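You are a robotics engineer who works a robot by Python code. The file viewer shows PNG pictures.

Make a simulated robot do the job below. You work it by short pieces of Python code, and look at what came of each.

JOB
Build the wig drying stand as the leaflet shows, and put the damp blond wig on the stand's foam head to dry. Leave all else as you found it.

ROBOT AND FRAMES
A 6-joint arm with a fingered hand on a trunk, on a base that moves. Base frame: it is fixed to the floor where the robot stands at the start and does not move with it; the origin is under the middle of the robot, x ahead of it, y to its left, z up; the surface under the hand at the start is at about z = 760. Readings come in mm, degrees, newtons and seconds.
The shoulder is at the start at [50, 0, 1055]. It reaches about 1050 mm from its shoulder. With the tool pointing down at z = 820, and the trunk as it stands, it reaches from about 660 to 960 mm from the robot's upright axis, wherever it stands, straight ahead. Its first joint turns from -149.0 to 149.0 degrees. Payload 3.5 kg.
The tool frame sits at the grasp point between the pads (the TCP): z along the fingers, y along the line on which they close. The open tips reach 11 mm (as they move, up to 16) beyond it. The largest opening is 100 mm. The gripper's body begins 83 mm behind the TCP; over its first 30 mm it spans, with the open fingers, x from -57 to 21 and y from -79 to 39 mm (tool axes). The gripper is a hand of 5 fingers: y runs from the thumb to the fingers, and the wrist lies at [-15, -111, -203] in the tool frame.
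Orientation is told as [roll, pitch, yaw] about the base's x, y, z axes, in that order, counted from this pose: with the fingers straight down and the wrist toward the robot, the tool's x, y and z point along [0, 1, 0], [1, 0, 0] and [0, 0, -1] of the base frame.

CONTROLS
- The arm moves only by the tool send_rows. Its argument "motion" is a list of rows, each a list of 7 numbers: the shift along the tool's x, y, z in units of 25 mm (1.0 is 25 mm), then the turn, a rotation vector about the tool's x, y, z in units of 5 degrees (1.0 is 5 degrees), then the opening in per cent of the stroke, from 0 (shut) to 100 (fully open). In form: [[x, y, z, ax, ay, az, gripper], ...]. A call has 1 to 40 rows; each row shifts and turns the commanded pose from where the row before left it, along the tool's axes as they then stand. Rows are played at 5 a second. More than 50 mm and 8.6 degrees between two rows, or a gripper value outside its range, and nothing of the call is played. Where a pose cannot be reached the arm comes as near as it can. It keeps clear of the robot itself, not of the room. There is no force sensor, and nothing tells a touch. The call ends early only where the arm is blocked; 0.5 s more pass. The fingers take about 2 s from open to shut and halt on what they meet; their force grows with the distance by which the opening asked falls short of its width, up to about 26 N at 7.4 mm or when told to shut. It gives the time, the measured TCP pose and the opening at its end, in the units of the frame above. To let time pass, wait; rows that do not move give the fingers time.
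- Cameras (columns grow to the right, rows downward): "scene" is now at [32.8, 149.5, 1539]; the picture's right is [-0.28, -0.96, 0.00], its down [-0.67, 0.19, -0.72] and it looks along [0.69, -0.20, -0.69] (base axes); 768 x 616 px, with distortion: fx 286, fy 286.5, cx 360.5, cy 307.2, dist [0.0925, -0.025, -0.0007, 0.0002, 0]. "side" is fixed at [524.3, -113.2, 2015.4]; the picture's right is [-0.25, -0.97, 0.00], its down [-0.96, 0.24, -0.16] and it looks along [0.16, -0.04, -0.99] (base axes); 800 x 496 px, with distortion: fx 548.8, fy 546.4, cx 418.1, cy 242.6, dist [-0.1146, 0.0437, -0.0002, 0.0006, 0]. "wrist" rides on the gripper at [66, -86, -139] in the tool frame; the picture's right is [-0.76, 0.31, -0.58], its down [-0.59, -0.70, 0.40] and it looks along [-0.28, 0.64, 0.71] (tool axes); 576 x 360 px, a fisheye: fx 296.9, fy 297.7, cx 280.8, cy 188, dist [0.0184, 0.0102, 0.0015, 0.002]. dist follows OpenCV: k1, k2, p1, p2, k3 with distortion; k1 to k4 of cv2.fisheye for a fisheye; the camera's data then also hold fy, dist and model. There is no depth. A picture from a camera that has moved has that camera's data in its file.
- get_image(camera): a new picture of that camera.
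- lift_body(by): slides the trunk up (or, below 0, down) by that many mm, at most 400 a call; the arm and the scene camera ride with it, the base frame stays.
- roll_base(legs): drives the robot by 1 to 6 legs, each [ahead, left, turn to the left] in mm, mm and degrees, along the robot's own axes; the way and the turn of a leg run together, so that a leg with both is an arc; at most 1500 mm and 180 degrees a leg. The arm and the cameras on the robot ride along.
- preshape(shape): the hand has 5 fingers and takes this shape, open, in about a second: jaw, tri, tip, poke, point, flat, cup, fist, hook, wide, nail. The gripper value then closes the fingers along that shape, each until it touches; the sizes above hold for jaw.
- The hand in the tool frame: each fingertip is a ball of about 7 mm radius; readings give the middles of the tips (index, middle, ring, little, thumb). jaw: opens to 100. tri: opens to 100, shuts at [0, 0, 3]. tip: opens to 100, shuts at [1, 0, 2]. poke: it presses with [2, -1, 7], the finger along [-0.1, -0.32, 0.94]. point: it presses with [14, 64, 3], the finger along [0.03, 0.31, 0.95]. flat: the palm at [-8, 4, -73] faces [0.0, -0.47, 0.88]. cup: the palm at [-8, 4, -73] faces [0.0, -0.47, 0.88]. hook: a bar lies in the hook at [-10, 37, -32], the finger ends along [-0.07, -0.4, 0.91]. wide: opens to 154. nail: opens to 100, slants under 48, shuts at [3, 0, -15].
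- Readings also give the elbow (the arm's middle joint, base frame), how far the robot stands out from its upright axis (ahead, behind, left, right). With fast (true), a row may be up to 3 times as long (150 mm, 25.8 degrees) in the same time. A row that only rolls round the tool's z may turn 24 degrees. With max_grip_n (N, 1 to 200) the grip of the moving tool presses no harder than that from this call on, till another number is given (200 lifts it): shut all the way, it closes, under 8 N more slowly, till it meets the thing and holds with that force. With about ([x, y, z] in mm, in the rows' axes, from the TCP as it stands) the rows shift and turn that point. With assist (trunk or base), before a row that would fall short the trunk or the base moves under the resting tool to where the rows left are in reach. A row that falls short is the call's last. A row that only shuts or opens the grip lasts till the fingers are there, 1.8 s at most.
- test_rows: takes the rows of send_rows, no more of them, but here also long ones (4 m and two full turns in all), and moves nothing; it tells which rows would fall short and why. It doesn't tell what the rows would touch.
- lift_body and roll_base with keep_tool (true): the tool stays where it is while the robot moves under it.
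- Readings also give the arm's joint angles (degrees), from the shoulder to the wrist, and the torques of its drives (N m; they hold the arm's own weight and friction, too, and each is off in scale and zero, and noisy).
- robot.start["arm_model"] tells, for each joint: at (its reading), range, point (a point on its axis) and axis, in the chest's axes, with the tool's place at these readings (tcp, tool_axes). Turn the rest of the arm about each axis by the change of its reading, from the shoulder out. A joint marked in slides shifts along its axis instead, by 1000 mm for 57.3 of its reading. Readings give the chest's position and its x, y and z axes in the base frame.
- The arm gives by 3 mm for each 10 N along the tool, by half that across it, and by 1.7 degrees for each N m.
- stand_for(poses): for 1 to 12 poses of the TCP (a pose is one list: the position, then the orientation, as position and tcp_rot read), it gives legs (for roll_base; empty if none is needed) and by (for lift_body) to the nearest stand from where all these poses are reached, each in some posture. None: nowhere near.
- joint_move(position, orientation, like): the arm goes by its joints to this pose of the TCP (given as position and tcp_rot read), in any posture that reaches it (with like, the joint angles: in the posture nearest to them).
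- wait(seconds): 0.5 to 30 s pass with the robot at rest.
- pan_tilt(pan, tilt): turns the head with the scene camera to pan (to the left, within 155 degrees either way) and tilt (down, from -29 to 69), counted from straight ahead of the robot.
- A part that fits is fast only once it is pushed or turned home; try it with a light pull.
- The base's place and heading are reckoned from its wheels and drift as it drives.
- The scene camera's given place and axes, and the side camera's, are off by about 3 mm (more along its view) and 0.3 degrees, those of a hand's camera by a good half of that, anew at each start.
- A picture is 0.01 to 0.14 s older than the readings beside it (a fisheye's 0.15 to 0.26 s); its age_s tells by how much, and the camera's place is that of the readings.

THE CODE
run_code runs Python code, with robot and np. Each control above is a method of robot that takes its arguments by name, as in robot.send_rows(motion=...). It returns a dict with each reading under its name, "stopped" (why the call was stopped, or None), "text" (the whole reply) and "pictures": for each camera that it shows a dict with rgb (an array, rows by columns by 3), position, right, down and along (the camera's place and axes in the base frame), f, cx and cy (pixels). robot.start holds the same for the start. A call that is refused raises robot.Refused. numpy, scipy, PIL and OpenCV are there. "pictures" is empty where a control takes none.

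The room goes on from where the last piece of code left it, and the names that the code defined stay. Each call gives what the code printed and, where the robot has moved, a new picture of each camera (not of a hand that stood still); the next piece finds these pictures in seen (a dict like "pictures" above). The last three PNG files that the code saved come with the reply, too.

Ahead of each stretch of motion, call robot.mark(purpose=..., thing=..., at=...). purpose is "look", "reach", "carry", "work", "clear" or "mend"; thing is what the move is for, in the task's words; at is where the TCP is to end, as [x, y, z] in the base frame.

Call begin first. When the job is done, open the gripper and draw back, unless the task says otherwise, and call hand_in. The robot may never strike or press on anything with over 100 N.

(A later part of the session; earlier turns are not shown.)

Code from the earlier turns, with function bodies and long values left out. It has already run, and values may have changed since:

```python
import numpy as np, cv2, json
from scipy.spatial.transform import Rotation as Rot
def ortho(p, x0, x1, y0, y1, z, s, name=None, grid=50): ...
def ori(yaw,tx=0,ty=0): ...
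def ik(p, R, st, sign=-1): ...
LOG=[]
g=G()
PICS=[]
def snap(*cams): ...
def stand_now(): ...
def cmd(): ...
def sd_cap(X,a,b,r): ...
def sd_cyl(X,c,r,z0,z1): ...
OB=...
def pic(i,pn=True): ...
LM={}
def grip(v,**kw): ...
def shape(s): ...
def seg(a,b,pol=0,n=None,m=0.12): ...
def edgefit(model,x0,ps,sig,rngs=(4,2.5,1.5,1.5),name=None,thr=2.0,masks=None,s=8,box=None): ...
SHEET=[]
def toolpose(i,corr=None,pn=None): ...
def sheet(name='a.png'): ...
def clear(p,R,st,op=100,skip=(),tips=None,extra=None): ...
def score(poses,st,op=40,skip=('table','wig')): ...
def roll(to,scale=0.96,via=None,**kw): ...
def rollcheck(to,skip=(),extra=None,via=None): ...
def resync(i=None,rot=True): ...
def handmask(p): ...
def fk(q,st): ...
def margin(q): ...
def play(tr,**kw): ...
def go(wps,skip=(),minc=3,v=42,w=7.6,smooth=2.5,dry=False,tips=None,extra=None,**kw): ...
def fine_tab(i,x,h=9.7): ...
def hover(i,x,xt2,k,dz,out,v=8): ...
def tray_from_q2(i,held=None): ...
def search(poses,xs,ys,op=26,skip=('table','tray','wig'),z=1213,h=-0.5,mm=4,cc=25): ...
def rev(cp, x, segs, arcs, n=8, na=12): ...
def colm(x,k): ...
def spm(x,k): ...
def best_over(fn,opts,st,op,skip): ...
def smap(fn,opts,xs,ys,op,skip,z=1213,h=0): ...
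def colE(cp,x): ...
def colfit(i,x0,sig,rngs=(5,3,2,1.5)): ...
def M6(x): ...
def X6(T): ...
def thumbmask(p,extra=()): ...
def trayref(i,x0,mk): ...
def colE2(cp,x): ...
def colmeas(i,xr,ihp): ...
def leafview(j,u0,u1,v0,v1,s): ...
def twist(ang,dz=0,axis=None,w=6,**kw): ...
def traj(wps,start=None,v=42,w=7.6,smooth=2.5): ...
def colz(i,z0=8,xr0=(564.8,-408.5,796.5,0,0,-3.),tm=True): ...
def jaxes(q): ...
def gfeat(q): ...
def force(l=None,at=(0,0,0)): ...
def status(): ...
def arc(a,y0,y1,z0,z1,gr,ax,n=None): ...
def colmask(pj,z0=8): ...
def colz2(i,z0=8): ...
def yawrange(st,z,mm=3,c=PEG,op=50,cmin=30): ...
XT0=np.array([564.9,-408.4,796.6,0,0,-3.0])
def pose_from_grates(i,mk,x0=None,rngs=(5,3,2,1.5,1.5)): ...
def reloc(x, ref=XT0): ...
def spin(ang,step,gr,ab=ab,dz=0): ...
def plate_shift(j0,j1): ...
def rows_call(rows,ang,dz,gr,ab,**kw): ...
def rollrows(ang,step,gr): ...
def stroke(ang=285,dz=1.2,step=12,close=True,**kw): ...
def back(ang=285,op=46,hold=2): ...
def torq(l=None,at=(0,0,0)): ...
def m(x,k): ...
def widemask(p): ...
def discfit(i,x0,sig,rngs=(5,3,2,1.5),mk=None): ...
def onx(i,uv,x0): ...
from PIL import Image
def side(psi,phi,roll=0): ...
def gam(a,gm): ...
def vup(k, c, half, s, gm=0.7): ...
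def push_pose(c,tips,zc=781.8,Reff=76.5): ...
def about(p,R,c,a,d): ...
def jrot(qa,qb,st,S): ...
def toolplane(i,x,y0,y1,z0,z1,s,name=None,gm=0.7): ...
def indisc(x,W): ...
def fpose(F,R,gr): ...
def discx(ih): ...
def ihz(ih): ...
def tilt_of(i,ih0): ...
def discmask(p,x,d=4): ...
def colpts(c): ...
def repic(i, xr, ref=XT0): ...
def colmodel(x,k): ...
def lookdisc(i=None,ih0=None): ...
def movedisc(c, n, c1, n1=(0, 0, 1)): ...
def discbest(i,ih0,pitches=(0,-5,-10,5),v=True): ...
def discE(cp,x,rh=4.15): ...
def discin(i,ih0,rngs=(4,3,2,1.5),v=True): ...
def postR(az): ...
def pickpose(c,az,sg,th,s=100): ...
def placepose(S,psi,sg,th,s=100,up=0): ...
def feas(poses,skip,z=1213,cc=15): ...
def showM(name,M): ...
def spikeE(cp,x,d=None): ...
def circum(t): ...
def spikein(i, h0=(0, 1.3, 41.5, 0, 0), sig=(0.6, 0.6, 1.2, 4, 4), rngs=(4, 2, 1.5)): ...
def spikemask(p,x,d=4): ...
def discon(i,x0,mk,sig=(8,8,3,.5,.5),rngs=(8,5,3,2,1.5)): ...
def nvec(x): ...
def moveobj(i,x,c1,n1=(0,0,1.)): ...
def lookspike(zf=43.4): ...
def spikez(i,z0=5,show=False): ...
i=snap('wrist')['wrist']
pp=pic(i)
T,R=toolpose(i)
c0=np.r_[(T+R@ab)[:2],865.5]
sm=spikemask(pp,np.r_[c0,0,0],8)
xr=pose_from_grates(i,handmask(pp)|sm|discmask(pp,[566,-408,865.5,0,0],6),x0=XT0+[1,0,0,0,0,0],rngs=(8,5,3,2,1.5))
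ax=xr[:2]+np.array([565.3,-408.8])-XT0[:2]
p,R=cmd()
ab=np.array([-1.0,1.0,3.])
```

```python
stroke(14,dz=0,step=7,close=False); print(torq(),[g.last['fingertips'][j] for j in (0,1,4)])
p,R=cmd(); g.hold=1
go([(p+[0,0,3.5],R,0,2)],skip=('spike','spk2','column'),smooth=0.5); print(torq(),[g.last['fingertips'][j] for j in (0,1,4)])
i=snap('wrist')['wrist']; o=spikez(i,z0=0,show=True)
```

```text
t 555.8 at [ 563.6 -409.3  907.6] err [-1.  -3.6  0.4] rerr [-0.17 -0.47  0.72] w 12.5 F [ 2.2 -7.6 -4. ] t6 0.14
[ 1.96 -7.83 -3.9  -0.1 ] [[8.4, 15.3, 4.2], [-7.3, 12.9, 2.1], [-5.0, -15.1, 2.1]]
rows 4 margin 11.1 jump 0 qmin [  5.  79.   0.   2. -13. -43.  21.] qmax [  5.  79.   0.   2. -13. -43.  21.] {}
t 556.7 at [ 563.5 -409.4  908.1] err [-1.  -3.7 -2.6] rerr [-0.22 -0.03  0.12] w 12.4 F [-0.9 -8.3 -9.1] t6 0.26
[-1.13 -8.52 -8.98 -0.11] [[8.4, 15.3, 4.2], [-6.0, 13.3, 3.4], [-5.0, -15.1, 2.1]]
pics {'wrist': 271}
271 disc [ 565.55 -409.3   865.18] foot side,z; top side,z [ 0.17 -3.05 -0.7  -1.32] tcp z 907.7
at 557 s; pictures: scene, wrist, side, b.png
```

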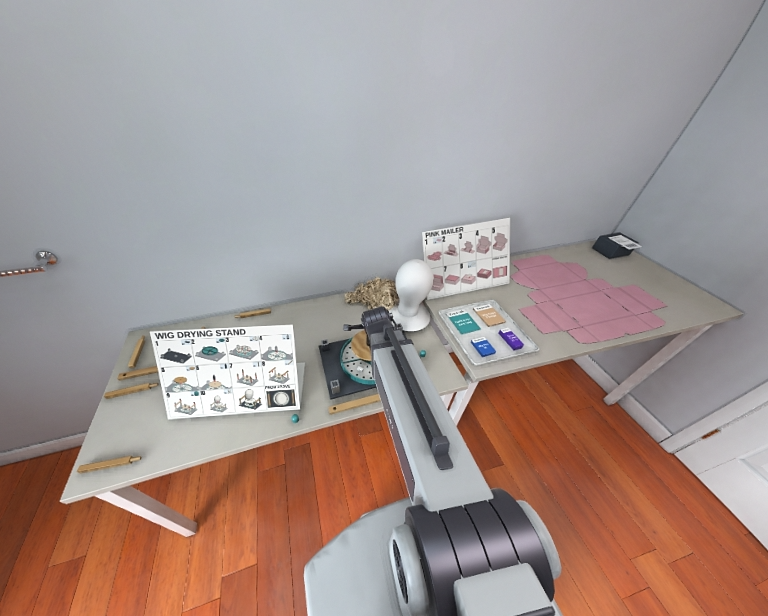

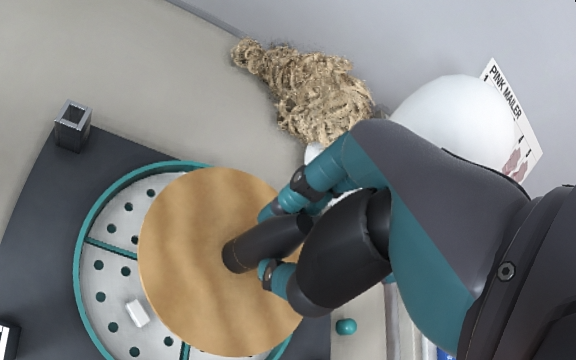

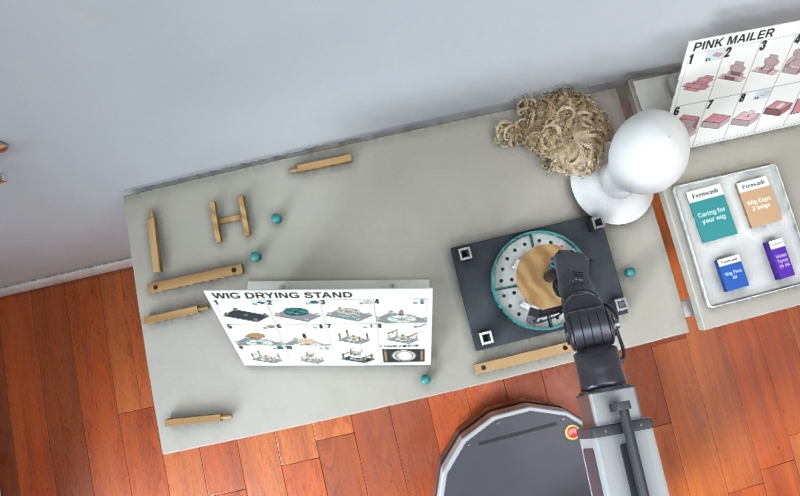

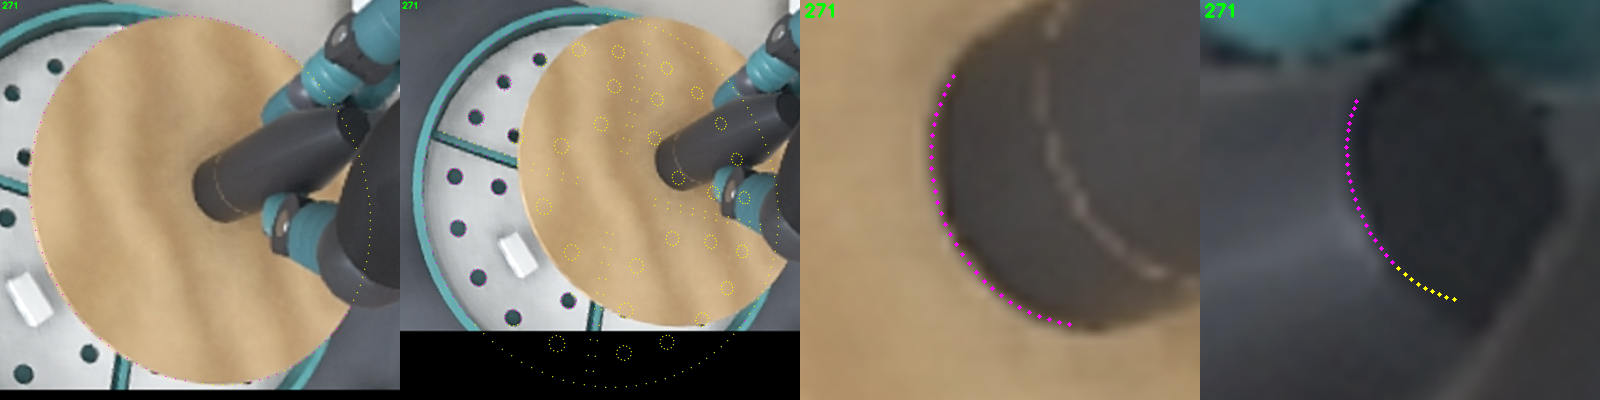

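```python
robot.mark(purpose='clear',thing='black spike',at=[566,-408,960])
grip(44); resync(); p,R=cmd(); del OB['spike']
DP=np.array([1.4,0.1])
for n in ('BL','FL','FR','BR'): LM[n]=np.array(LM[n],float)+np.r_[DP,0]
XT0=XT0+np.r_[DP,0,0,0,0]
OB['spk2']=lambda X:np.minimum(sd_cyl(X,(566.7,-408.6),11.7,860,920),sd_cyl(X,(566.7,-408.6),7,860,940))
st=stand_now(); SA=np.array([105,-360.]); d=np.r_[SA-st[:2],0]
def postE(cp,x,pin=True):
    # post at pose x: origin at the blunt end's middle, z toward the pin
    R_=Rot.from_euler('xyz',x[3:6],degrees=True).as_matrix(); return postE_(cp,np.array(x[:3]),R_,pin)
def postE_(cp,o,R_,pin=True,w=None,L=None,z0=0,n=14):
    w=w or PW; L=L or PL; v=R_.T@(np.array(cp)-o); h=w/2; E=[]
    vis={(1,0):v[0]>h,(-1,0):v[0]<-h,(0,1):v[1]>h,(0,-1):v[1]<-h}; top=v[2]>L; bot=v[2]<0
    for a in (1,-1):
        for b in (1,-1):
            if vis[a,0]!=vis[0,b]: E.append(seg((a*h,b*h,z0),(a*h,b*h,L),0,n,m=.04))
    for (a,b),s in vis.items():
        e0,e1=np.array([a*h-b*h,b*h+a*h]),np.array([a*h+b*h,b*h-a*h])
        if s!=bot and z0==0: E.append(seg((*e0,0),(*e1,0),0,6,m=.15))
        if s!=top: E.append(seg((*e0,L),(*e1,L),0,4,m=.15))
    E=np.vstack(E); return np.c_[E[:,:3]@R_.T+o,E[:,3:6]@R_.T,E[:,6]]
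PW,PL=16.,130.
def lying(x,w=None): # x: blunt end x,y, azimuth, table z
    return np.array([x[0],x[1],x[3]+(w or PW)/2]),postR(x[2])
def fitlying(i,x0,sig=(8,8,4,1),free=False,rngs=(5,3,2,1.5),mk=None):
    pp=pic(i); o0,R0_=lying(x0); v=pp['position']
    def model(x,k):
        w,L=(x[4],x[5]) if free else (PW,PL); o,R_=lying(x,w); E=postE_(v,o0,R0_,w=w,L=L); loc=(E[:,:3]-o0)@R0_
        return np.c_[loc@R_.T+o,E[:,3:6]@R0_@R_.T,E[:,6]]
    x=edgefit(model,np.r_[x0,PW,PL] if free else x0,[pp],np.r_[sig,1,3] if free else sig,rngs=rngs,box=800,masks=None if mk is None else [mk]); print(i,'post',x.round(2),'n',g.fit['n'],'rms %.2f'%g.fit['rms'],g.fit['sd'].round(2)); return x
SHEET.clear()
for i,x0 in ((251,[962,-62,88.5,762]),(252,[962,-62,88.5,762]),(221,[792,352,-1.3,760.5]),(223,[803,441,-1.3,760.5])): fitlying(i,x0,free=True,sig=(8,8,4,.3))
Image.fromarray(np.hstack([cv2.resize(s_,(500,500)) for s_ in SHEET])).save('b.png')
```

```text
t 559.1 at [ 563.7 -406.7  910.7] err [-0.9 -1.   0. ] rerr [-0.09  0.03  0.32] w 44.9 F [ 1.  -0.3 -1.1] t6 0.03
  tips [[7.8, 28.8, 4.2], [-9.7, 28.7, 4.4], [-23.8, -17.4, -40.4], [-32.3, -15.4, -47.9], [-0.8, -30.7, 3.5]]
251 post [963.2  -58.25  87.91 762.    10.16 129.79] n 46 rms 0.33 [0.26 0.16 0.14 0.3  0.1  0.41]
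252 post [956.19 -68.02  87.76 762.01  15.68 138.05] n 37 rms 0.25 [0.29 0.77 0.13 0.3  0.1  0.88]
221 post [791.8  351.83  -1.22 760.5   15.98 129.97] n 24 rms 0.18 [2.81 0.45 0.23 0.3  0.15 2.81]
223 post [801.55 443.19  -2.81 760.5   15.78 129.79] n 25 rms 0.31 [2.82 0.55 0.3  0.3  0.15 2.83]
at 559 s; pictures: scene, wrist, side, b.png
```

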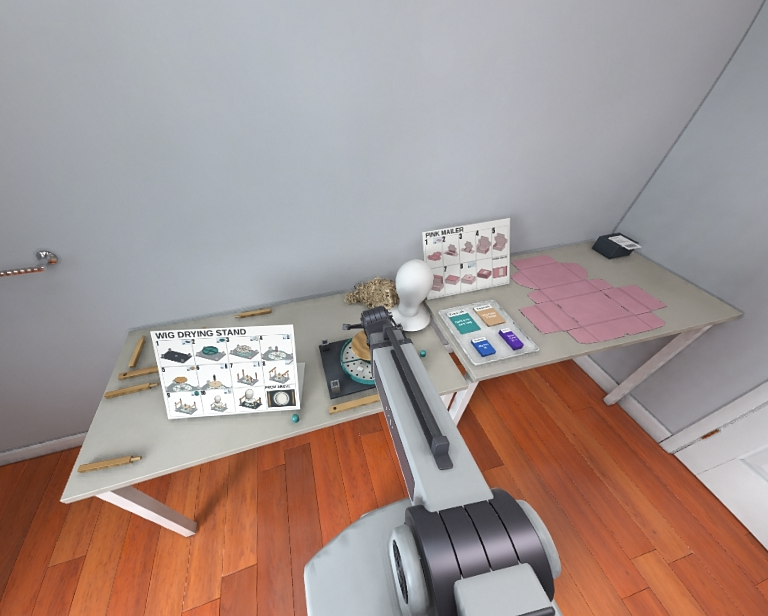

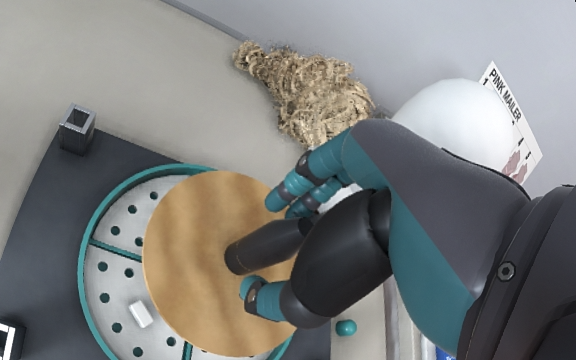

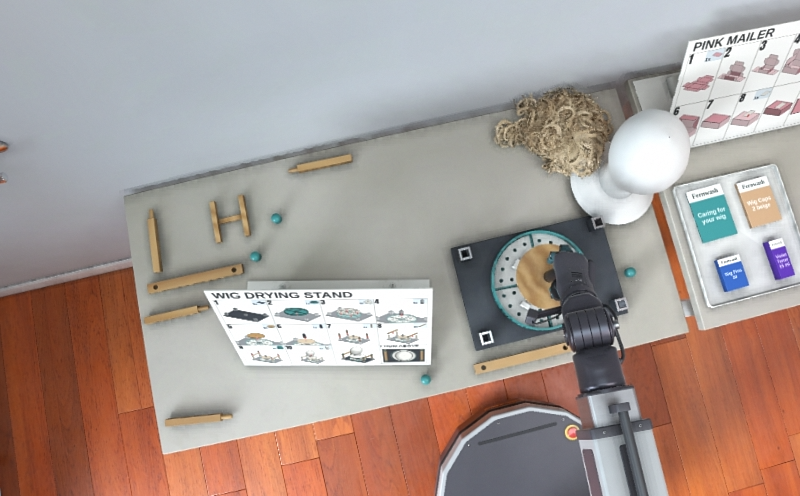

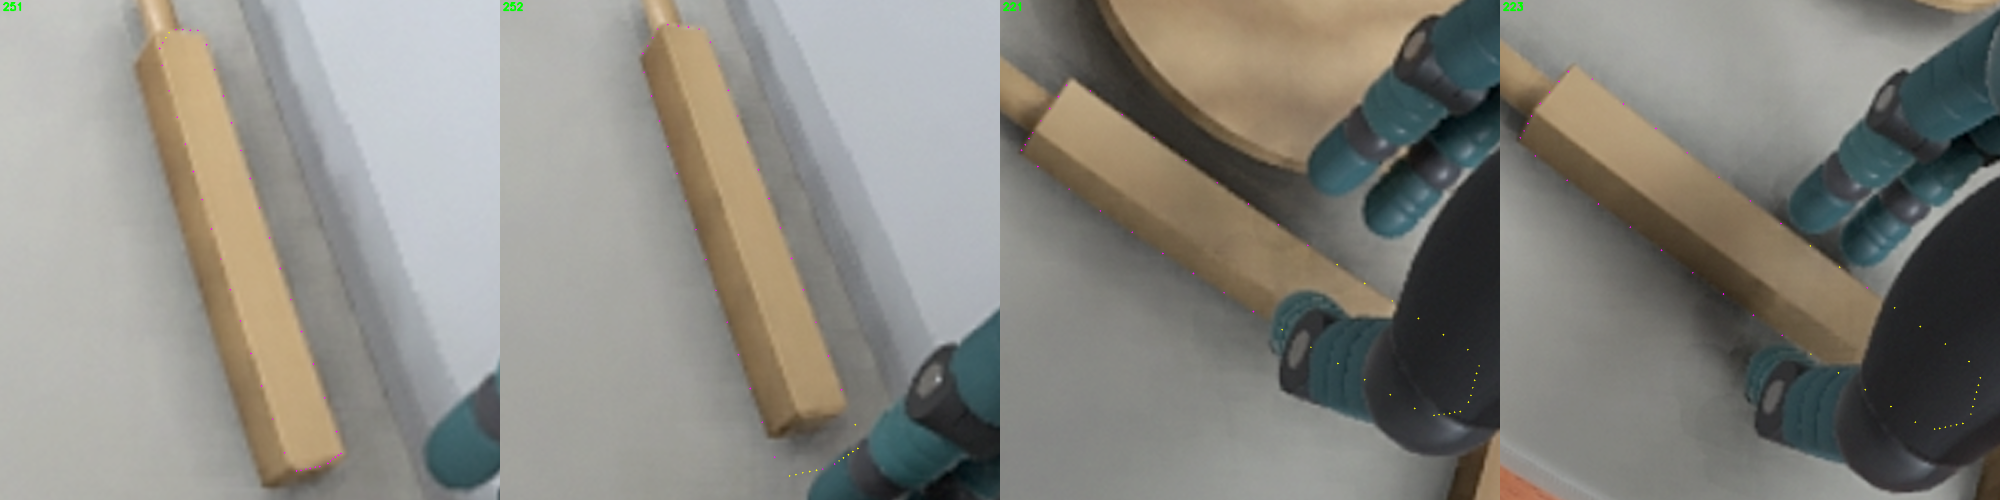

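```python
SHEET.clear()
for i in (251,252): x=fitlying(i,[957,-58,87.8,762],free=True,sig=(8,8,4,.3),rngs=(4,2,1.5))
Image.fromarray(np.hstack([cv2.resize(s_,(700,700)) for s_ in SHEET])).save('b.png')
a=vup(252,np.array([957,-58,770.]),(20,20),12,gm=0.8); b=vup(245,LM['FL']+[1,-2,-8],(26,26),9.25,gm=0.6)[:480,:480]; c_=vup(244,LM['FL']+[2,-2,-8],(26,26),9.25,gm=0.6)[:480,:480]; d_=vup(270,LM['FL']+[-2,0,-8],(26,26),9.25,gm=0.6)[:480,:480]
Image.fromarray(np.hstack([a,b,d_])).save('a.png')
print({n:LM[n].round(1) for n in ('BL','FL','FR','BR')})
```

```text
251 post [956.82 -58.57  87.85 761.98  15.57 125.04] n 47 rms 0.41 [0.24 0.2  0.13 0.3  0.1  0.44]
252 post [956.6  -56.89  87.73 761.98  15.7  127.02] n 46 rms 0.41 [0.28 0.3  0.13 0.3  0.09 0.52]
{'BL': array([ 664.1, -254.5,  816. ]), 'FL': array([ 474.3, -251.3,  816. ]), 'FR': array([ 468.5, -561. ,  816.1]), 'BR': array([ 658.7, -564.2,  816. ])}
at 559 s; pictures: b.png, a.png
```

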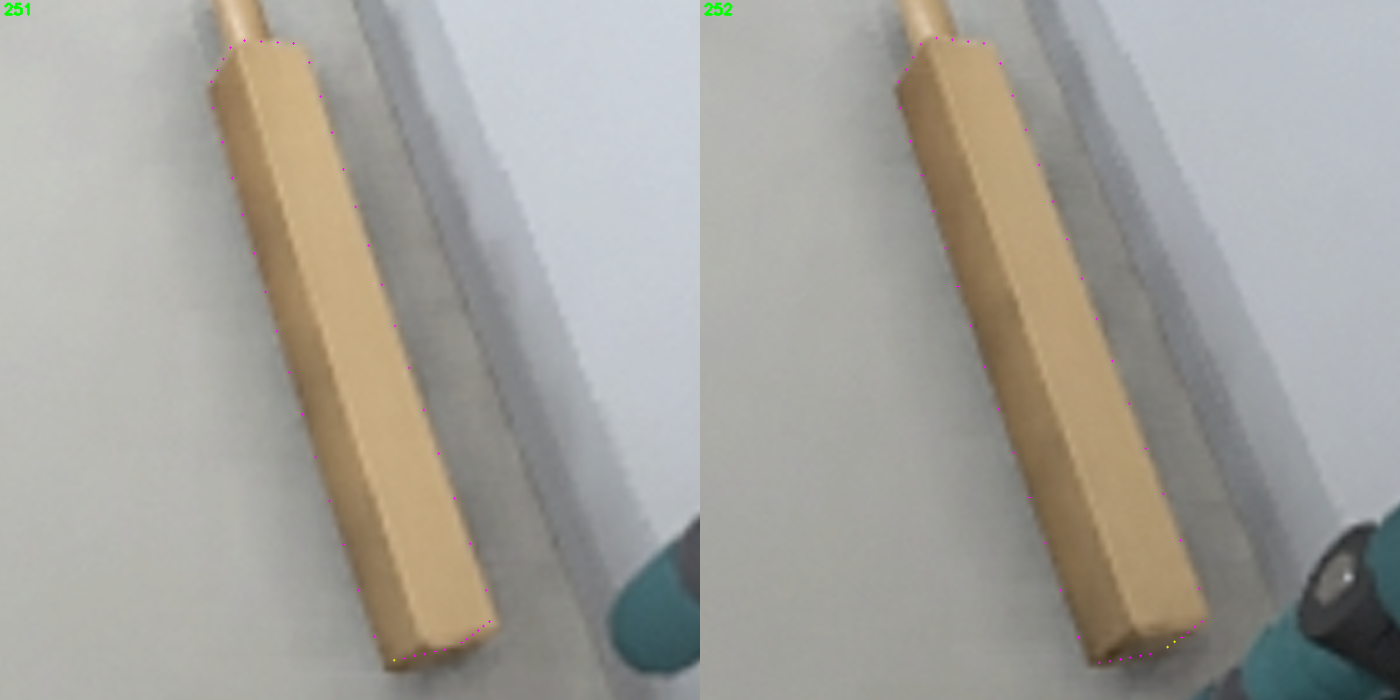

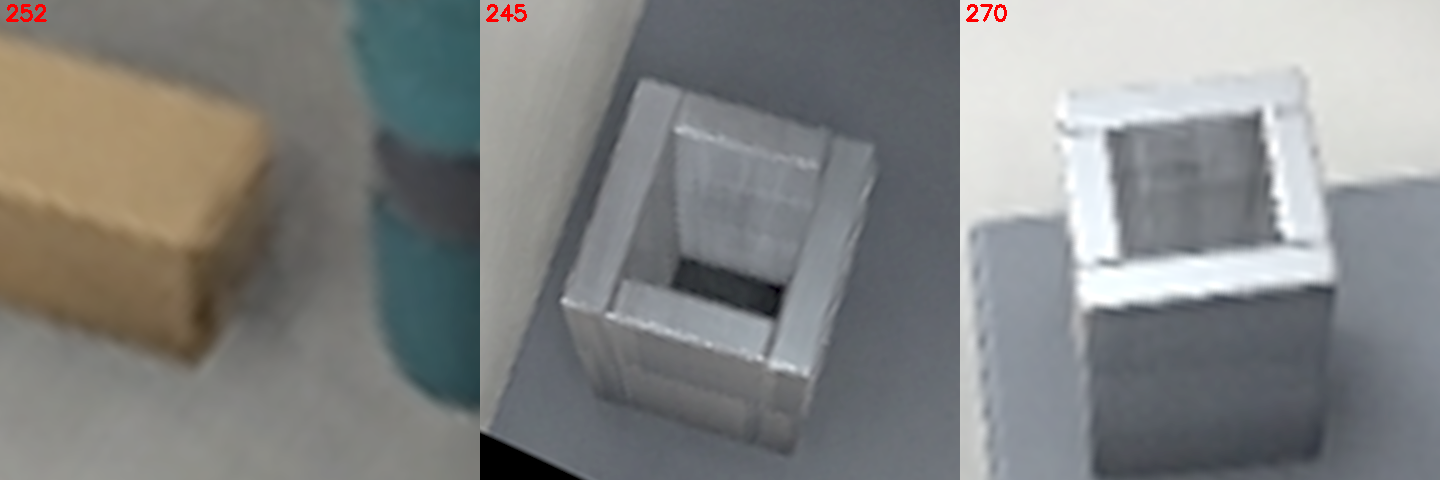

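```python
A=ortho(pic(269),620,1020,-720,-100,780,1.5,None,grid=50); B=ortho(pic(271),620,1020,-720,-100,780,1.5,None,grid=50)
Image.fromarray(np.vstack([A,B])).save('a.png')
OB['wig']=lambda X:np.minimum(sd_cap(X,(905,-570,765),(905,-570,766),95),sd_cap(X,(920,-480,765),(940,-425,765),35))
g.shape='tip'; stA=[*SA,-0.5,1213]
def grasp_lying(o,az,s,sg,th,tx=0,zc=769.5):
    u=postR(az)[:,2]; R=ori(az-90 if sg>0 else az+90,tx,-sg*th); return np.r_[o[:2],zc]+u*s-R@np.array([0.5,0,3.4]),R
for s in (18,25):
  for th in (-25,-32,-40):
    p_,R_=grasp_lying([957,-58],87.8,s,1,th); print(s,th,round(margin(ik(p_,R_,stA)[0])),{k:round(v) for k,v in clear(p_,R_,stA,24,('post1',)).items() if v<60})
res=[]
for az in (70,80,88,100,110,120):
  for X in range(780,921,20):
    for Y in range(-440,-259,20):
        a=grasp_lying([X,Y],az,20,1,-32); b=grasp_lying([X,Y],az,103,1,43)
        m,c=score([a,b],stA,24,('table','post1'))
        if m>=4: res.append((round(c),round(m),az,X,Y))
res.sort(reverse=True); print(res[:25])
g.shape='tri'
```

```text
18 -25 14 {'table': 1, 'wall': 12, 'leaflet': 19}
18 -32 15 {'table': 1, 'wall': 12, 'leaflet': 30}
18 -40 14 {'table': 1, 'wall': 12, 'leaflet': 45}
25 -25 13 {'table': 1, 'wall': 12, 'leaflet': 14}
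25 -32 14 {'table': 1, 'wall': 12, 'leaflet': 26}
25 -40 14 {'table': 1, 'wall': 12, 'leaflet': 41}
[(27, 25, 88, 780, -440), (27, 24, 80, 780, -440), (26, 24, 110, 840, -380), (25, 23, 110, 820, -380), (25, 22, 120, 840, -360), (24, 24, 100, 800, -400), (24, 23, 120, 840, -340), (24, 23, 70, 780, -440), (22, 24, 120, 860, -340), (21, 25, 80, 800, -440), (20, 26, 80, 820, -420), (20, 25, 100, 820, -400), (20, 24, 70, 800, -440), (19, 25, 100, 840, -400), (18, 25, 88, 800, -420), (17, 23, 70, 780, -420), (17, 21, 70, 840, -400), (17, 15, 70, 860, -400), (16, 27, 80, 860, -400), (16, 25, 88, 800, -440), (16, 25, 80, 800, -420), (16, 22, 120, 820, -340), (15, 26, 88, 820, -420), (15, 25, 88, 780, -420), (15, 23, 100, 780, -400)]
at 559 s; pictures: a.png
```

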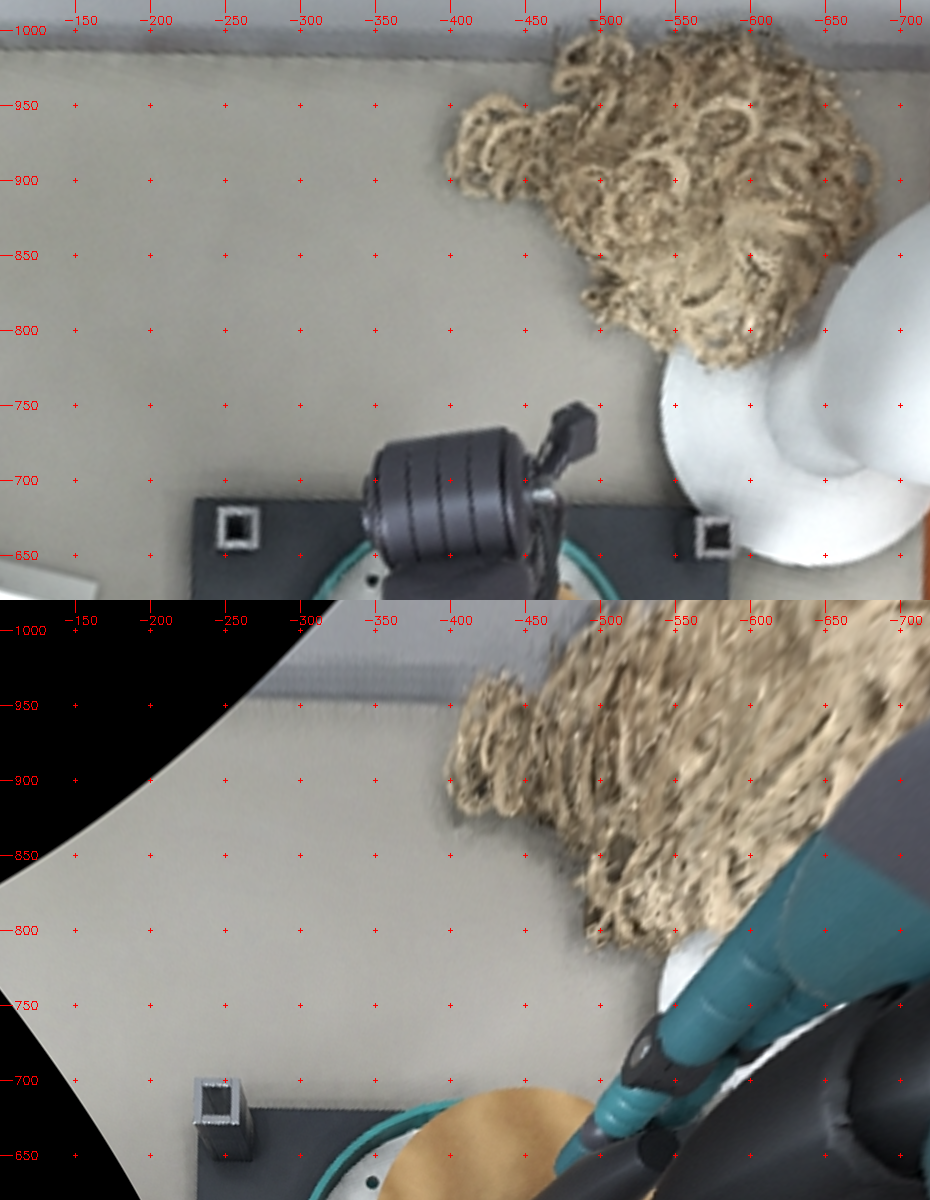

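```python
OB['wig']=lambda X:np.minimum(sd_cap(X,(885,-580,755),(885,-580,756),102),sd_cap(X,(918,-480,760),(918,-430,760),37))
resync(); p,R=cmd(); g.hold=0
Pg,Rg=grasp_lying([957,-58],87.8,20,1,-32)
robot.mark(purpose='reach',thing='wooden post by the wall',at=list(Pg))
go([(p+[0,0,52],R,46,25),(p+[40,35,70],ori(-12,0,8),60),([680,-270,965],ori(-3,0,24),100)],skip=('spk2',))
shape('tip')
assert rollcheck(SA)>15
r=roll(SA,scale=1.0); g.hold=2
go([(Pg+[-32,-45,75],Rg,40),(Pg+[-14,-8,38],Rg,26,22)],skip=('table',))
g.hold=1
i=snap('wrist')['wrist']; SHEET.clear(); PW,PL=15.8,127.; x=fitlying(i,[957,-58,87.8,760.5],rngs=(8,5,3,2,1.5)); sheet('b.png'); print(g.last['fingertips'])
```

```text
rows 10 margin 9.6 jump 7 qmin [  2.  79.   0.   2. -12. -49.  -3.] qmax [  5.  86.   0.   8.  26. -44.  20.] {'column': 33}
t 561.7 at [ 680.3 -267.8  966.1] err [0.3 2.2 1.1] rerr [-0.32 -0.28 -0.08] w 99.8 F [-0.7 -0.1  0.8] t6 -0.01
tip 100.1 [[1.0, 55.5, -0.2], [-9.4, -10.2, -29.1], [-23.8, -17.4, -40.4], [-32.3, -15.4, -47.9], [0.5, -58.1, 1.9]]
t 562.6 at [ 680.1 -268.   966.1] err [0.1 2.  1.1] rerr [-0.32 -0.28 -0.08] w 100.1 F [ 0.2 -0.1  0.1] t6 0.02
roll clear {'wall': 51}
stand 10 [ 108.1 -360.8   -0.4 1213.1] None
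t 564.4 at [ 884.1 -295.9  966.1] err [0. 0. 0.] rerr [0. 0. 0.] w 100.1 F [-1.1 -0.4  1.4] t6 0.05
rows 13 margin 24.5 jump 3 qmin [-17.  71.   0.   8.  26. -46.  -2.] qmax [  1.  83.   0.  15.  28. -28.  11.] {'wall': 26, 'leaflet': 32, 'post1': 21}
t 567.8 at [945.  -47.6 810.7] err [1.3 0.6 0.6] rerr [-0.   -0.1  -0.18] w 30.7 F [ 0.5  0.2 -0.6] t6 0.04
pics {'wrist': 272}
272 post [956.48 -57.16  87.57 760.47] n 33 rms 0.20 [0.47 0.59 0.12 0.76]
[[1.4, 20.0, 4.4], [-9.5, -11.8, -31.5], [-23.5, -15.9, -40.7], [-33.0, -15.4, -49.5], [-0.3, -20.9, 2.6]]
at 568 s; pictures: scene, wrist, side, b.png
```

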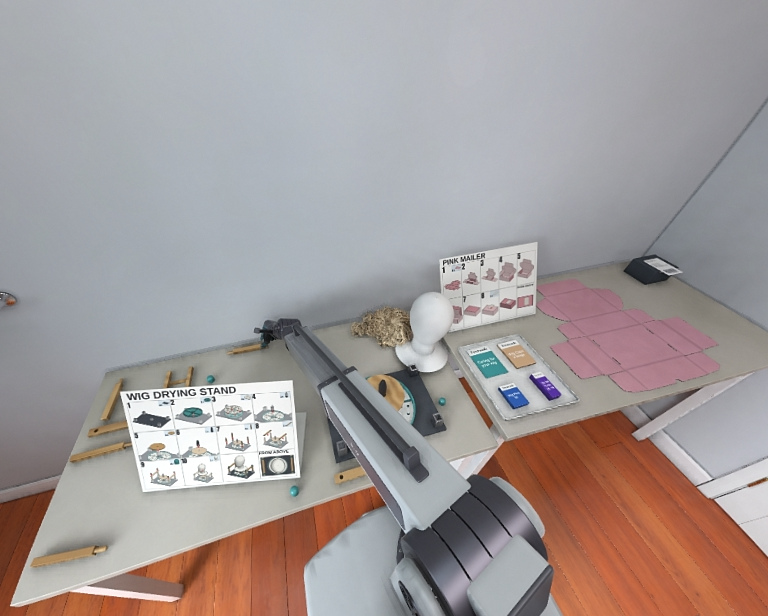

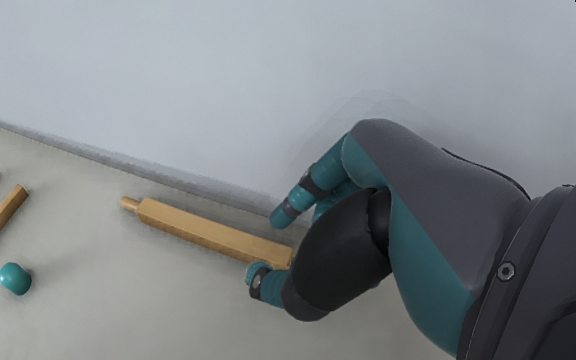

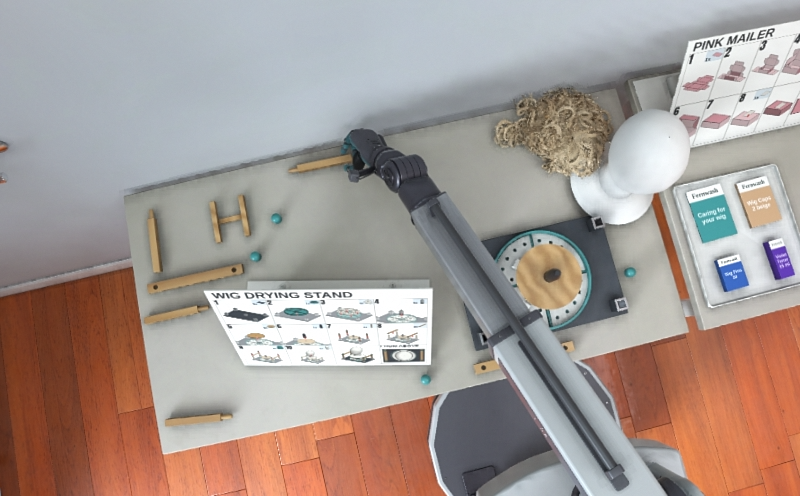

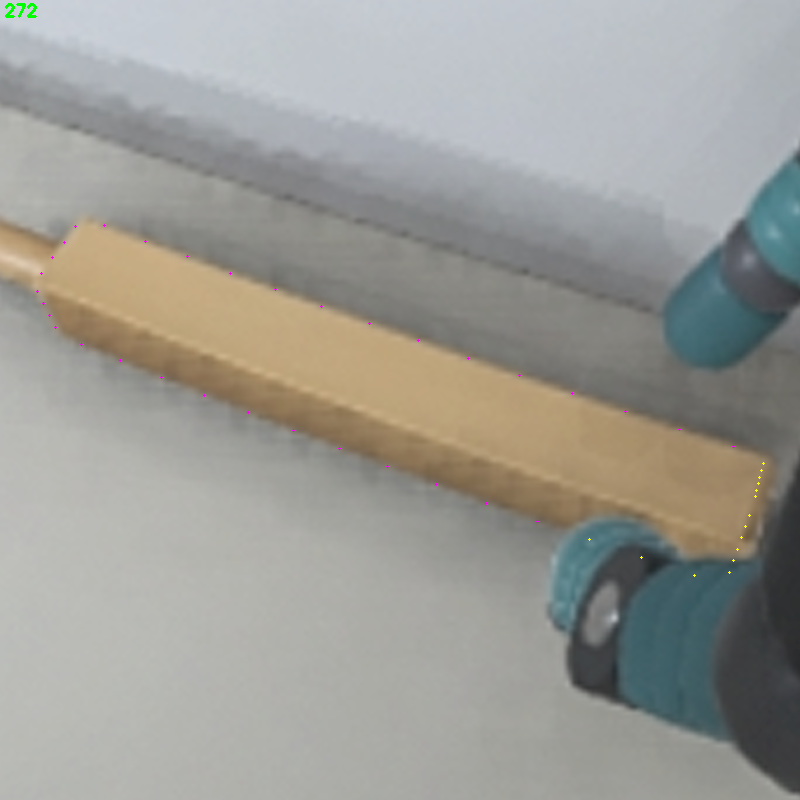

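```python
resync(272); Pg,Rg=grasp_lying(x[:2],x[2],20,1,-32,zc=x[3]+10.3); OB.pop('post1',None)
go([(Pg+[0,-2,18],Rg,26,14),(Pg,Rg,25,9)],skip=('table',))
grip(0,max_grip_n=9)
P2_,R2_=grasp_lying([826,-398],105,20,1,0,zc=x[3]+10.3); P15,R15=grasp_lying([905,-200],98,20,1,-20,zc=x[3]+10.8)
b=grasp_lying([826,-398],105,103,1,43); print(margin(ik(*b,stand_now())[0]),{k:round(v) for k,v in clear(*b,stand_now(),24).items() if v<60})
robot.mark(purpose='carry',thing='wooden post, out from behind the leaflet',at=list(P2_))
Pm,Rm_=grasp_lying([950,-90],90,20,1,-31,zc=x[3]+10.8)
go([(Pm,Rm_,0,18),(P15,R15,0,28),(P2_,R2_,0,28)],skip=('table',))
grip(26)
i=snap('wrist','side')['wrist']; SHEET.clear(); x=fitlying(i,[826,-398,105,760.5],rngs=(8,5,3,2,1.5)); sheet('b.png')
```

```text
rows 8 margin 16.2 jump 1 qmin [-17.  69.   0.  15.  27. -27.   9.] qmax [-17.  71.   0.  16.  28. -25.  11.] {'wall': 12, 'leaflet': 28}
t 569.9 at [956.4 -39.2 772.3] err [-0.9  0.2 -1.1] rerr [-0.   -0.1   0.04] w 23.7 F [ 1.1  0.5 -1.4] t6 0.05
t 571.0 at [956.4 -39.2 772.3] err [-0.9  0.2 -1.1] rerr [-0.   -0.1   0.04] w 20.7 F [ 0.1 -0.  -0.5] t6 0.07
  tips [[1.0, 16.1, 3.0], [-9.2, -12.9, -34.6], [-23.2, -17.0, -43.0], [-33.2, -18.1, -50.9], [0.2, -11.0, 1.9]]
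23.672499281312042 {'table': 1, 'leaflet': 31, 'struts': 60, 'sockets': 34}
rows 18 margin 16.6 jump 4 qmin [-17.  67.   0.   7.  23. -35. -37.] qmax [  6.  69.   0.  16.  32. -26.   8.] {'wall': 16, 'leaflet': 31, 'wig': 52, 'spk2': 52}
t 575.1 at [ 821.  -379.7  773.1] err [ 0.1 -0.5 -1.1] rerr [0.1  0.03 0.32] w 13.9 F [ 1.6  0.2 -2.3] t6 0.01
t 576.8 at [ 821.  -379.6  773.1] err [ 0.1 -0.4 -1.1] rerr [0.1  0.03 0.32] w 24.4 F [ 1.3  0.3 -1.8] t6 0.01
  tips [[0.1, 19.7, 4.1], [-8.8, -12.0, -32.7], [-23.6, -16.7, -41.6], [-33.2, -15.7, -50.3], [-0.3, -20.1, 2.2]]
pics {'wrist': 273, 'side': 274}
273 post [ 828.56 -396.6   103.81  758.67] n 31 rms 0.25 [0.49 0.44 0.12 0.92]
at 577 s; pictures: scene, wrist, side, b.png
```

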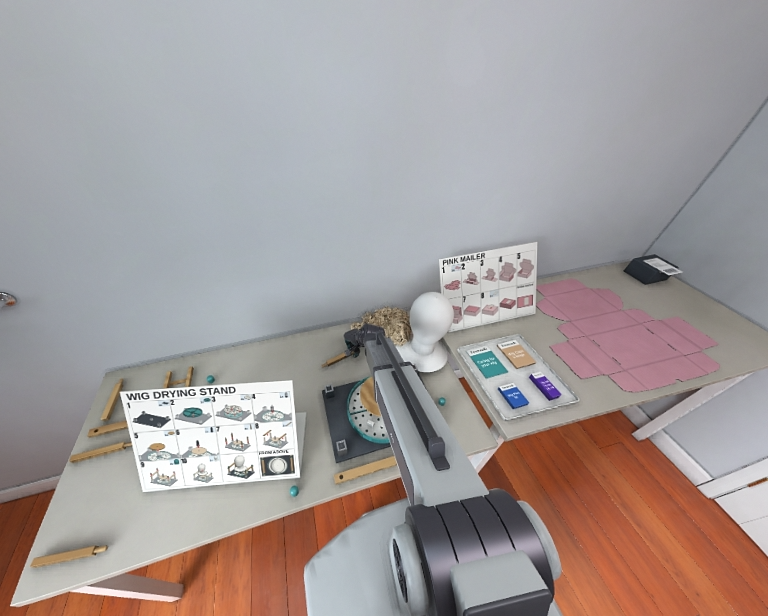

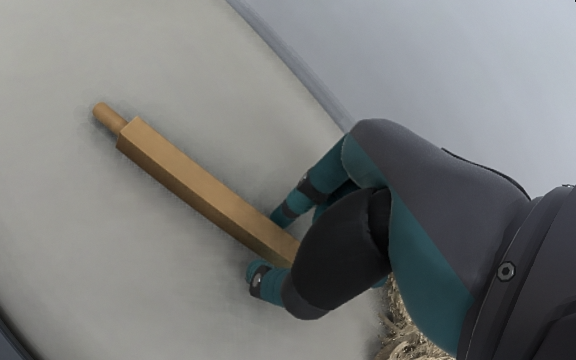

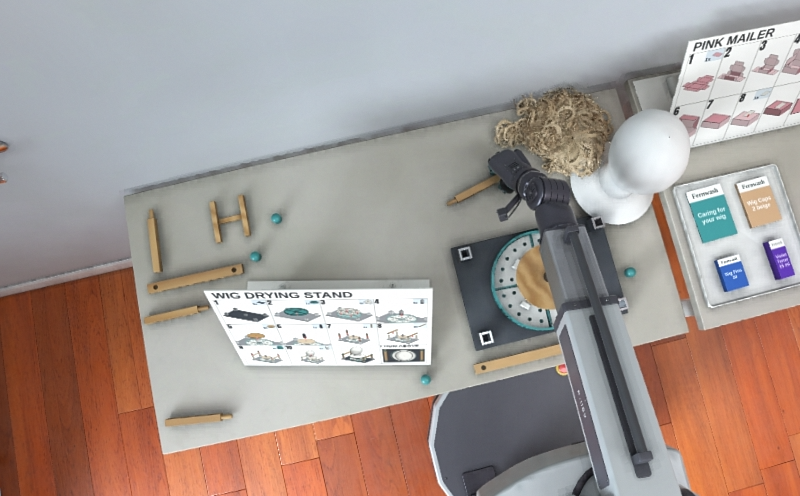

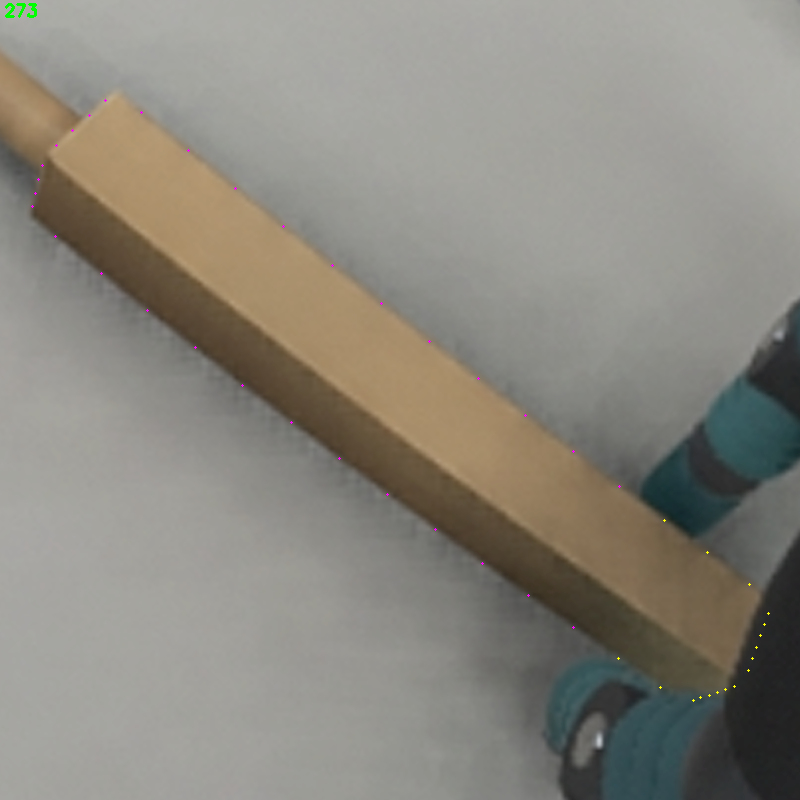

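```python
XP=x.copy(); st=stand_now(); print(np.round(st))
for sg in (-1,):
  for s in (85,100):
    for th in (0,10,20,30,40,45,50):
        b=grasp_lying(XP[:2],XP[2],s,sg,th,zc=XP[3]+9.3); q=ik(*b,st)[0]; print(sg,s,th,q.round(0),round(margin(q)),{k:round(v) for k,v in clear(*b,st,24).items() if v<50})
for th in (0,10,20,30,40,45,50):
    for S in ([108,-361],[50,-361],[0,-361],[50,-200]):
        b=placepose(LM['BR'],-1,-1,th,up=20); s_=[*S,-.4,1213]; q=ik(*b,s_)[0]; print('BR',th,S,q.round(0),round(margin(q)),{k:round(v) for k,v in clear(*placepose(LM['BR'],-1,-1,th),s_,24).items() if v<40})
```

```text
[ 108. -360.   -0. 1214.]
-1 85 0 [  -7.   73.    0.   18.   -4. -109.  173.] -1 {'table': -1, 'wall': 43}
-1 85 10 [ -10.   72.    0.   18.  -11. -109.  179.] -7 {'table': -1}
-1 85 20 [ -12.   71.    0.   18.  -18. -109. -175.] -3 {'table': 0}
-1 85 30 [ -15.   70.    0.   18.  -25. -109. -169.] 3 {'table': 0, 'leaflet': 49}
-1 85 40 [ -17.   68.    0.   19.  -31. -111. -163.] 0 {'table': 0, 'leaflet': 31}
-1 85 45 [ -18.   68.    0.   19.  -34. -112. -161.] -2 {'table': 0, 'leaflet': 25}
-1 85 50 [ -19.   67.    0.   20.  -38. -113. -158.] -4 {'table': 0, 'leaflet': 16}
-1 100 0 [  -8.   72.    0.   18.   -4. -109.  174.] -2 {'table': -1, 'wall': 47}
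-1 100 10 [ -11.   72.    0.   18.  -10. -109.  180.] -8 {'table': -1}
-1 100 20 [ -13.   71.    0.   18.  -17. -109. -174.] -2 {'table': 0}
-1 100 30 [ -16.   70.    0.   19.  -24. -110. -168.] 3 {'table': 0, 'leaflet': 40}
-1 100 40 [ -18.   68.    0.   19.  -30. -111. -162.] 0 {'table': 0, 'leaflet': 22}
-1 100 45 [ -19.   68.    0.   19.  -34. -113. -160.] -2 {'table': 0, 'leaflet': 16}
-1 100 50 [ -20.   67.    0.   20.  -37. -114. -157.] -4 {'table': 0, 'leaflet': 7}
BR 0 [108, -361] [ 46.  55.   0.   2.  94. -84. 144.] 14 {'table': 24}
BR 0 [50, -361] [ 41.  57.   0.   4.  97. -80. 146.] 19 {'table': 24}
BR 0 [0, -361] [ 38.  59.   0.   6.  98. -76. 148.] 21 {'table': 24}
BR 0 [50, -200] [ 53.  63.   0.  10.  90. -90. 153.] 19 {'table': 24}
BR 10 [108, -361] [ 46.  58.   0.   1.  87. -80. 155.] 9 {}
BR 10 [50, -361] [ 41.  60.   0.   4.  89. -75. 157.] 15 {}
BR 10 [0, -361] [ 37.  62.   0.   5.  90. -72. 159.] 13 {}
BR 10 [50, -200] [ 53.  66.   0.  10.  83. -86. 162.] 10 {}
BR 20 [108, -361] [ 45.  62.   0.   1.  79. -77. 166.] 5 {}
BR 20 [50, -361] [ 40.  64.   0.   3.  80. -73. 170.] 2 {}
BR 20 [0, -361] [ 36.  66.   0.   5.  81. -70. 172.] 0 {}
BR 20 [50, -200] [ 52.  69.   0.   9.  75. -84. 172.] 0 {}
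BR 30 [108, -361] [ 43.  66.   0.   1.  71. -75. 179.] -7 {}
BR 30 [50, -361] [  39.   68.    0.    3.   71.  -72. -178.] -6 {}
BR 30 [0, -361] [  35.   69.    0.    5.   72.  -69. -175.] -3 {}
BR 30 [50, -200] [  50.   72.    0.    9.   67.  -84. -178.] -6 {}
BR 40 [108, -361] [  41.   70.    0.    1.   62.  -76. -169.] 3 {}
BR 40 [50, -361] [  37.   71.    0.    3.   62.  -73. -165.] 7 {}
BR 40 [0, -361] [  34.   73.    0.    6.   63.  -71. -163.] 9 {}
BR 40 [50, -200] [  49.   74.    0.   10.   60.  -84. -168.] 4 {}
BR 45 [108, -361] [  40.   71.    0.    1.   58.  -77. -163.] 8 {}
BR 45 [50, -361] [  36.   73.    0.    4.   58.  -74. -159.] 13 {}
BR 45 [0, -361] [  33.   74.    0.    6.   58.  -72. -157.] 15 {}
BR 45 [50, -200] [  48.   76.    0.   10.   56.  -85. -163.] 9 {}
BR 50 [108, -361] [  39.   73.    0.    2.   54.  -78. -157.] 10 {}
BR 50 [50, -361] [  35.   74.    0.    4.   54.  -76. -154.] 18 {}
BR 50 [0, -361] [  32.   75.    0.    7.   54.  -74. -151.] 21 {}
BR 50 [50, -200] [  47.   77.    0.   10.   52.  -87. -158.] 14 {}
at 577 s; pictures: none, as the robot has not moved
```

```python
TH=32; SG=92
Pg,Rg=grasp_lying(XP[:2],XP[2],SG,-1,TH,zc=XP[3]+9.3); resync(273); p,R=cmd()
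print(ik(Pg,Rg,st)[0].round(0),margin(ik(Pg,Rg,st)[0]))
y0=np.degrees(np.arctan2(R[1,1],R[0,1])); S=np.linspace(0,1,13)[1:]
Wp=[(p+[0,0,22],R,30,14)]+[(p+(Pg-p)*s+[0,0,32],ori(y0+(XP[2]+90-y0)*s,0,TH*s),30) for s in S]
tr=go(Wp,dry=True,skip=('table',))
print([round(margin(ik(t[0],t[1],st)[0])) for t in tr])
for up in (0,60):
    b=placepose(LM['FL'],-91,-1,TH,s=SG,up=up); q=ik(*b,st)[0]; print('FL',b[0].round(0),q.round(0),round(margin(q)),{k:round(v) for k,v in clear(*b,st,24).items() if v<60})
```

```text
[ -16.   70.    0.   19.  -26. -110. -167.] 2.4332248983449887
rows 29 margin -6.8 jump 9 qmin [ -16.   67.    0.    7.  -26. -117. -168.] qmax [ 10.  74.   0.  20.  40. -35. -37.] {'wall': 0, 'leaflet': 41, 'wig': 51, 'spk2': 53}
[29, 30, 31, 32, 33, 33, 26, 20, 15, 11, 8, 7, 6, 6, 6, 3, 0, -3, -5, -6, -7, -6, -5, -3, -1, 1, 3, 3, 3]
FL [ 474. -247.  869.] [-54.  57.   0.  -4. -62. -86.  55.] -22 {'leaflet': 31, 'sockets': 42}
FL [ 474. -247.  929.] [-54.  65.   0.  -5. -62. -90.  49.] -31 {'leaflet': 50}
at 577 s; pictures: none, as the robot has not moved
```

```python
Pg,Rg=grasp_lying(XP[:2],XP[2],116,1,40,zc=XP[3]+9.3); p,R=cmd()
print(margin(ik(Pg,Rg,st)[0]),{k:round(v) for k,v in clear(Pg,Rg,st,26).items() if v<60})
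robot.mark(purpose='reach',thing='wooden post, at its pin end',at=list(Pg))
Pm,Rm_=grasp_lying(XP[:2],XP[2],60,1,18,zc=XP[3]+14)
g.hold=2
go([(Pm,Rm_,30,20),(Pg+[0,0,1.5],Rg,28,20),(Pg,Rg,28,3)],skip=('table',))
g.hold=1
i=snap('wrist')['wrist']; SHEET.clear(); x=fitlying(i,XP,rngs=(5,3,2,1.5),sig=(3,3,1,2)); sheet('b.png'); T,R=toolpose(i); o,Rp=lying(x); print(((T+np.array(g.last['fingertips'])[[0,4]]@R.T)-o)@Rp)
```

```text
24.504205908093326 {'table': -1, 'leaflet': 22, 'sockets': 41}
rows 11 margin 24.5 jump 18 qmin [-19.  63.   0.   6. -63. -39. -35.] qmax [  5.  67.   0.   7.  21. -27.  34.] {'leaflet': 22, 'wig': 53, 'struts': 64, 'sockets': 36, 'spk2': 49}
t 579.4 at [ 801.1 -281.7  770.5] err [ 0.7  0.5 -0.4] rerr [-0.14  0.17 -0.19] w 26.7 F [-0.5  0.2 -0.3] t6 -0.03
pics {'wrist': 275}
275 post [ 827.84 -397.08  103.57  759.43] n 20 rms 0.42 [0.53 0.81 0.19 0.48]
[[  0.17  22.02 116.66]
 [  1.14 -20.48 116.27]]
at 579 s; pictures: scene, wrist, side, b.png
```

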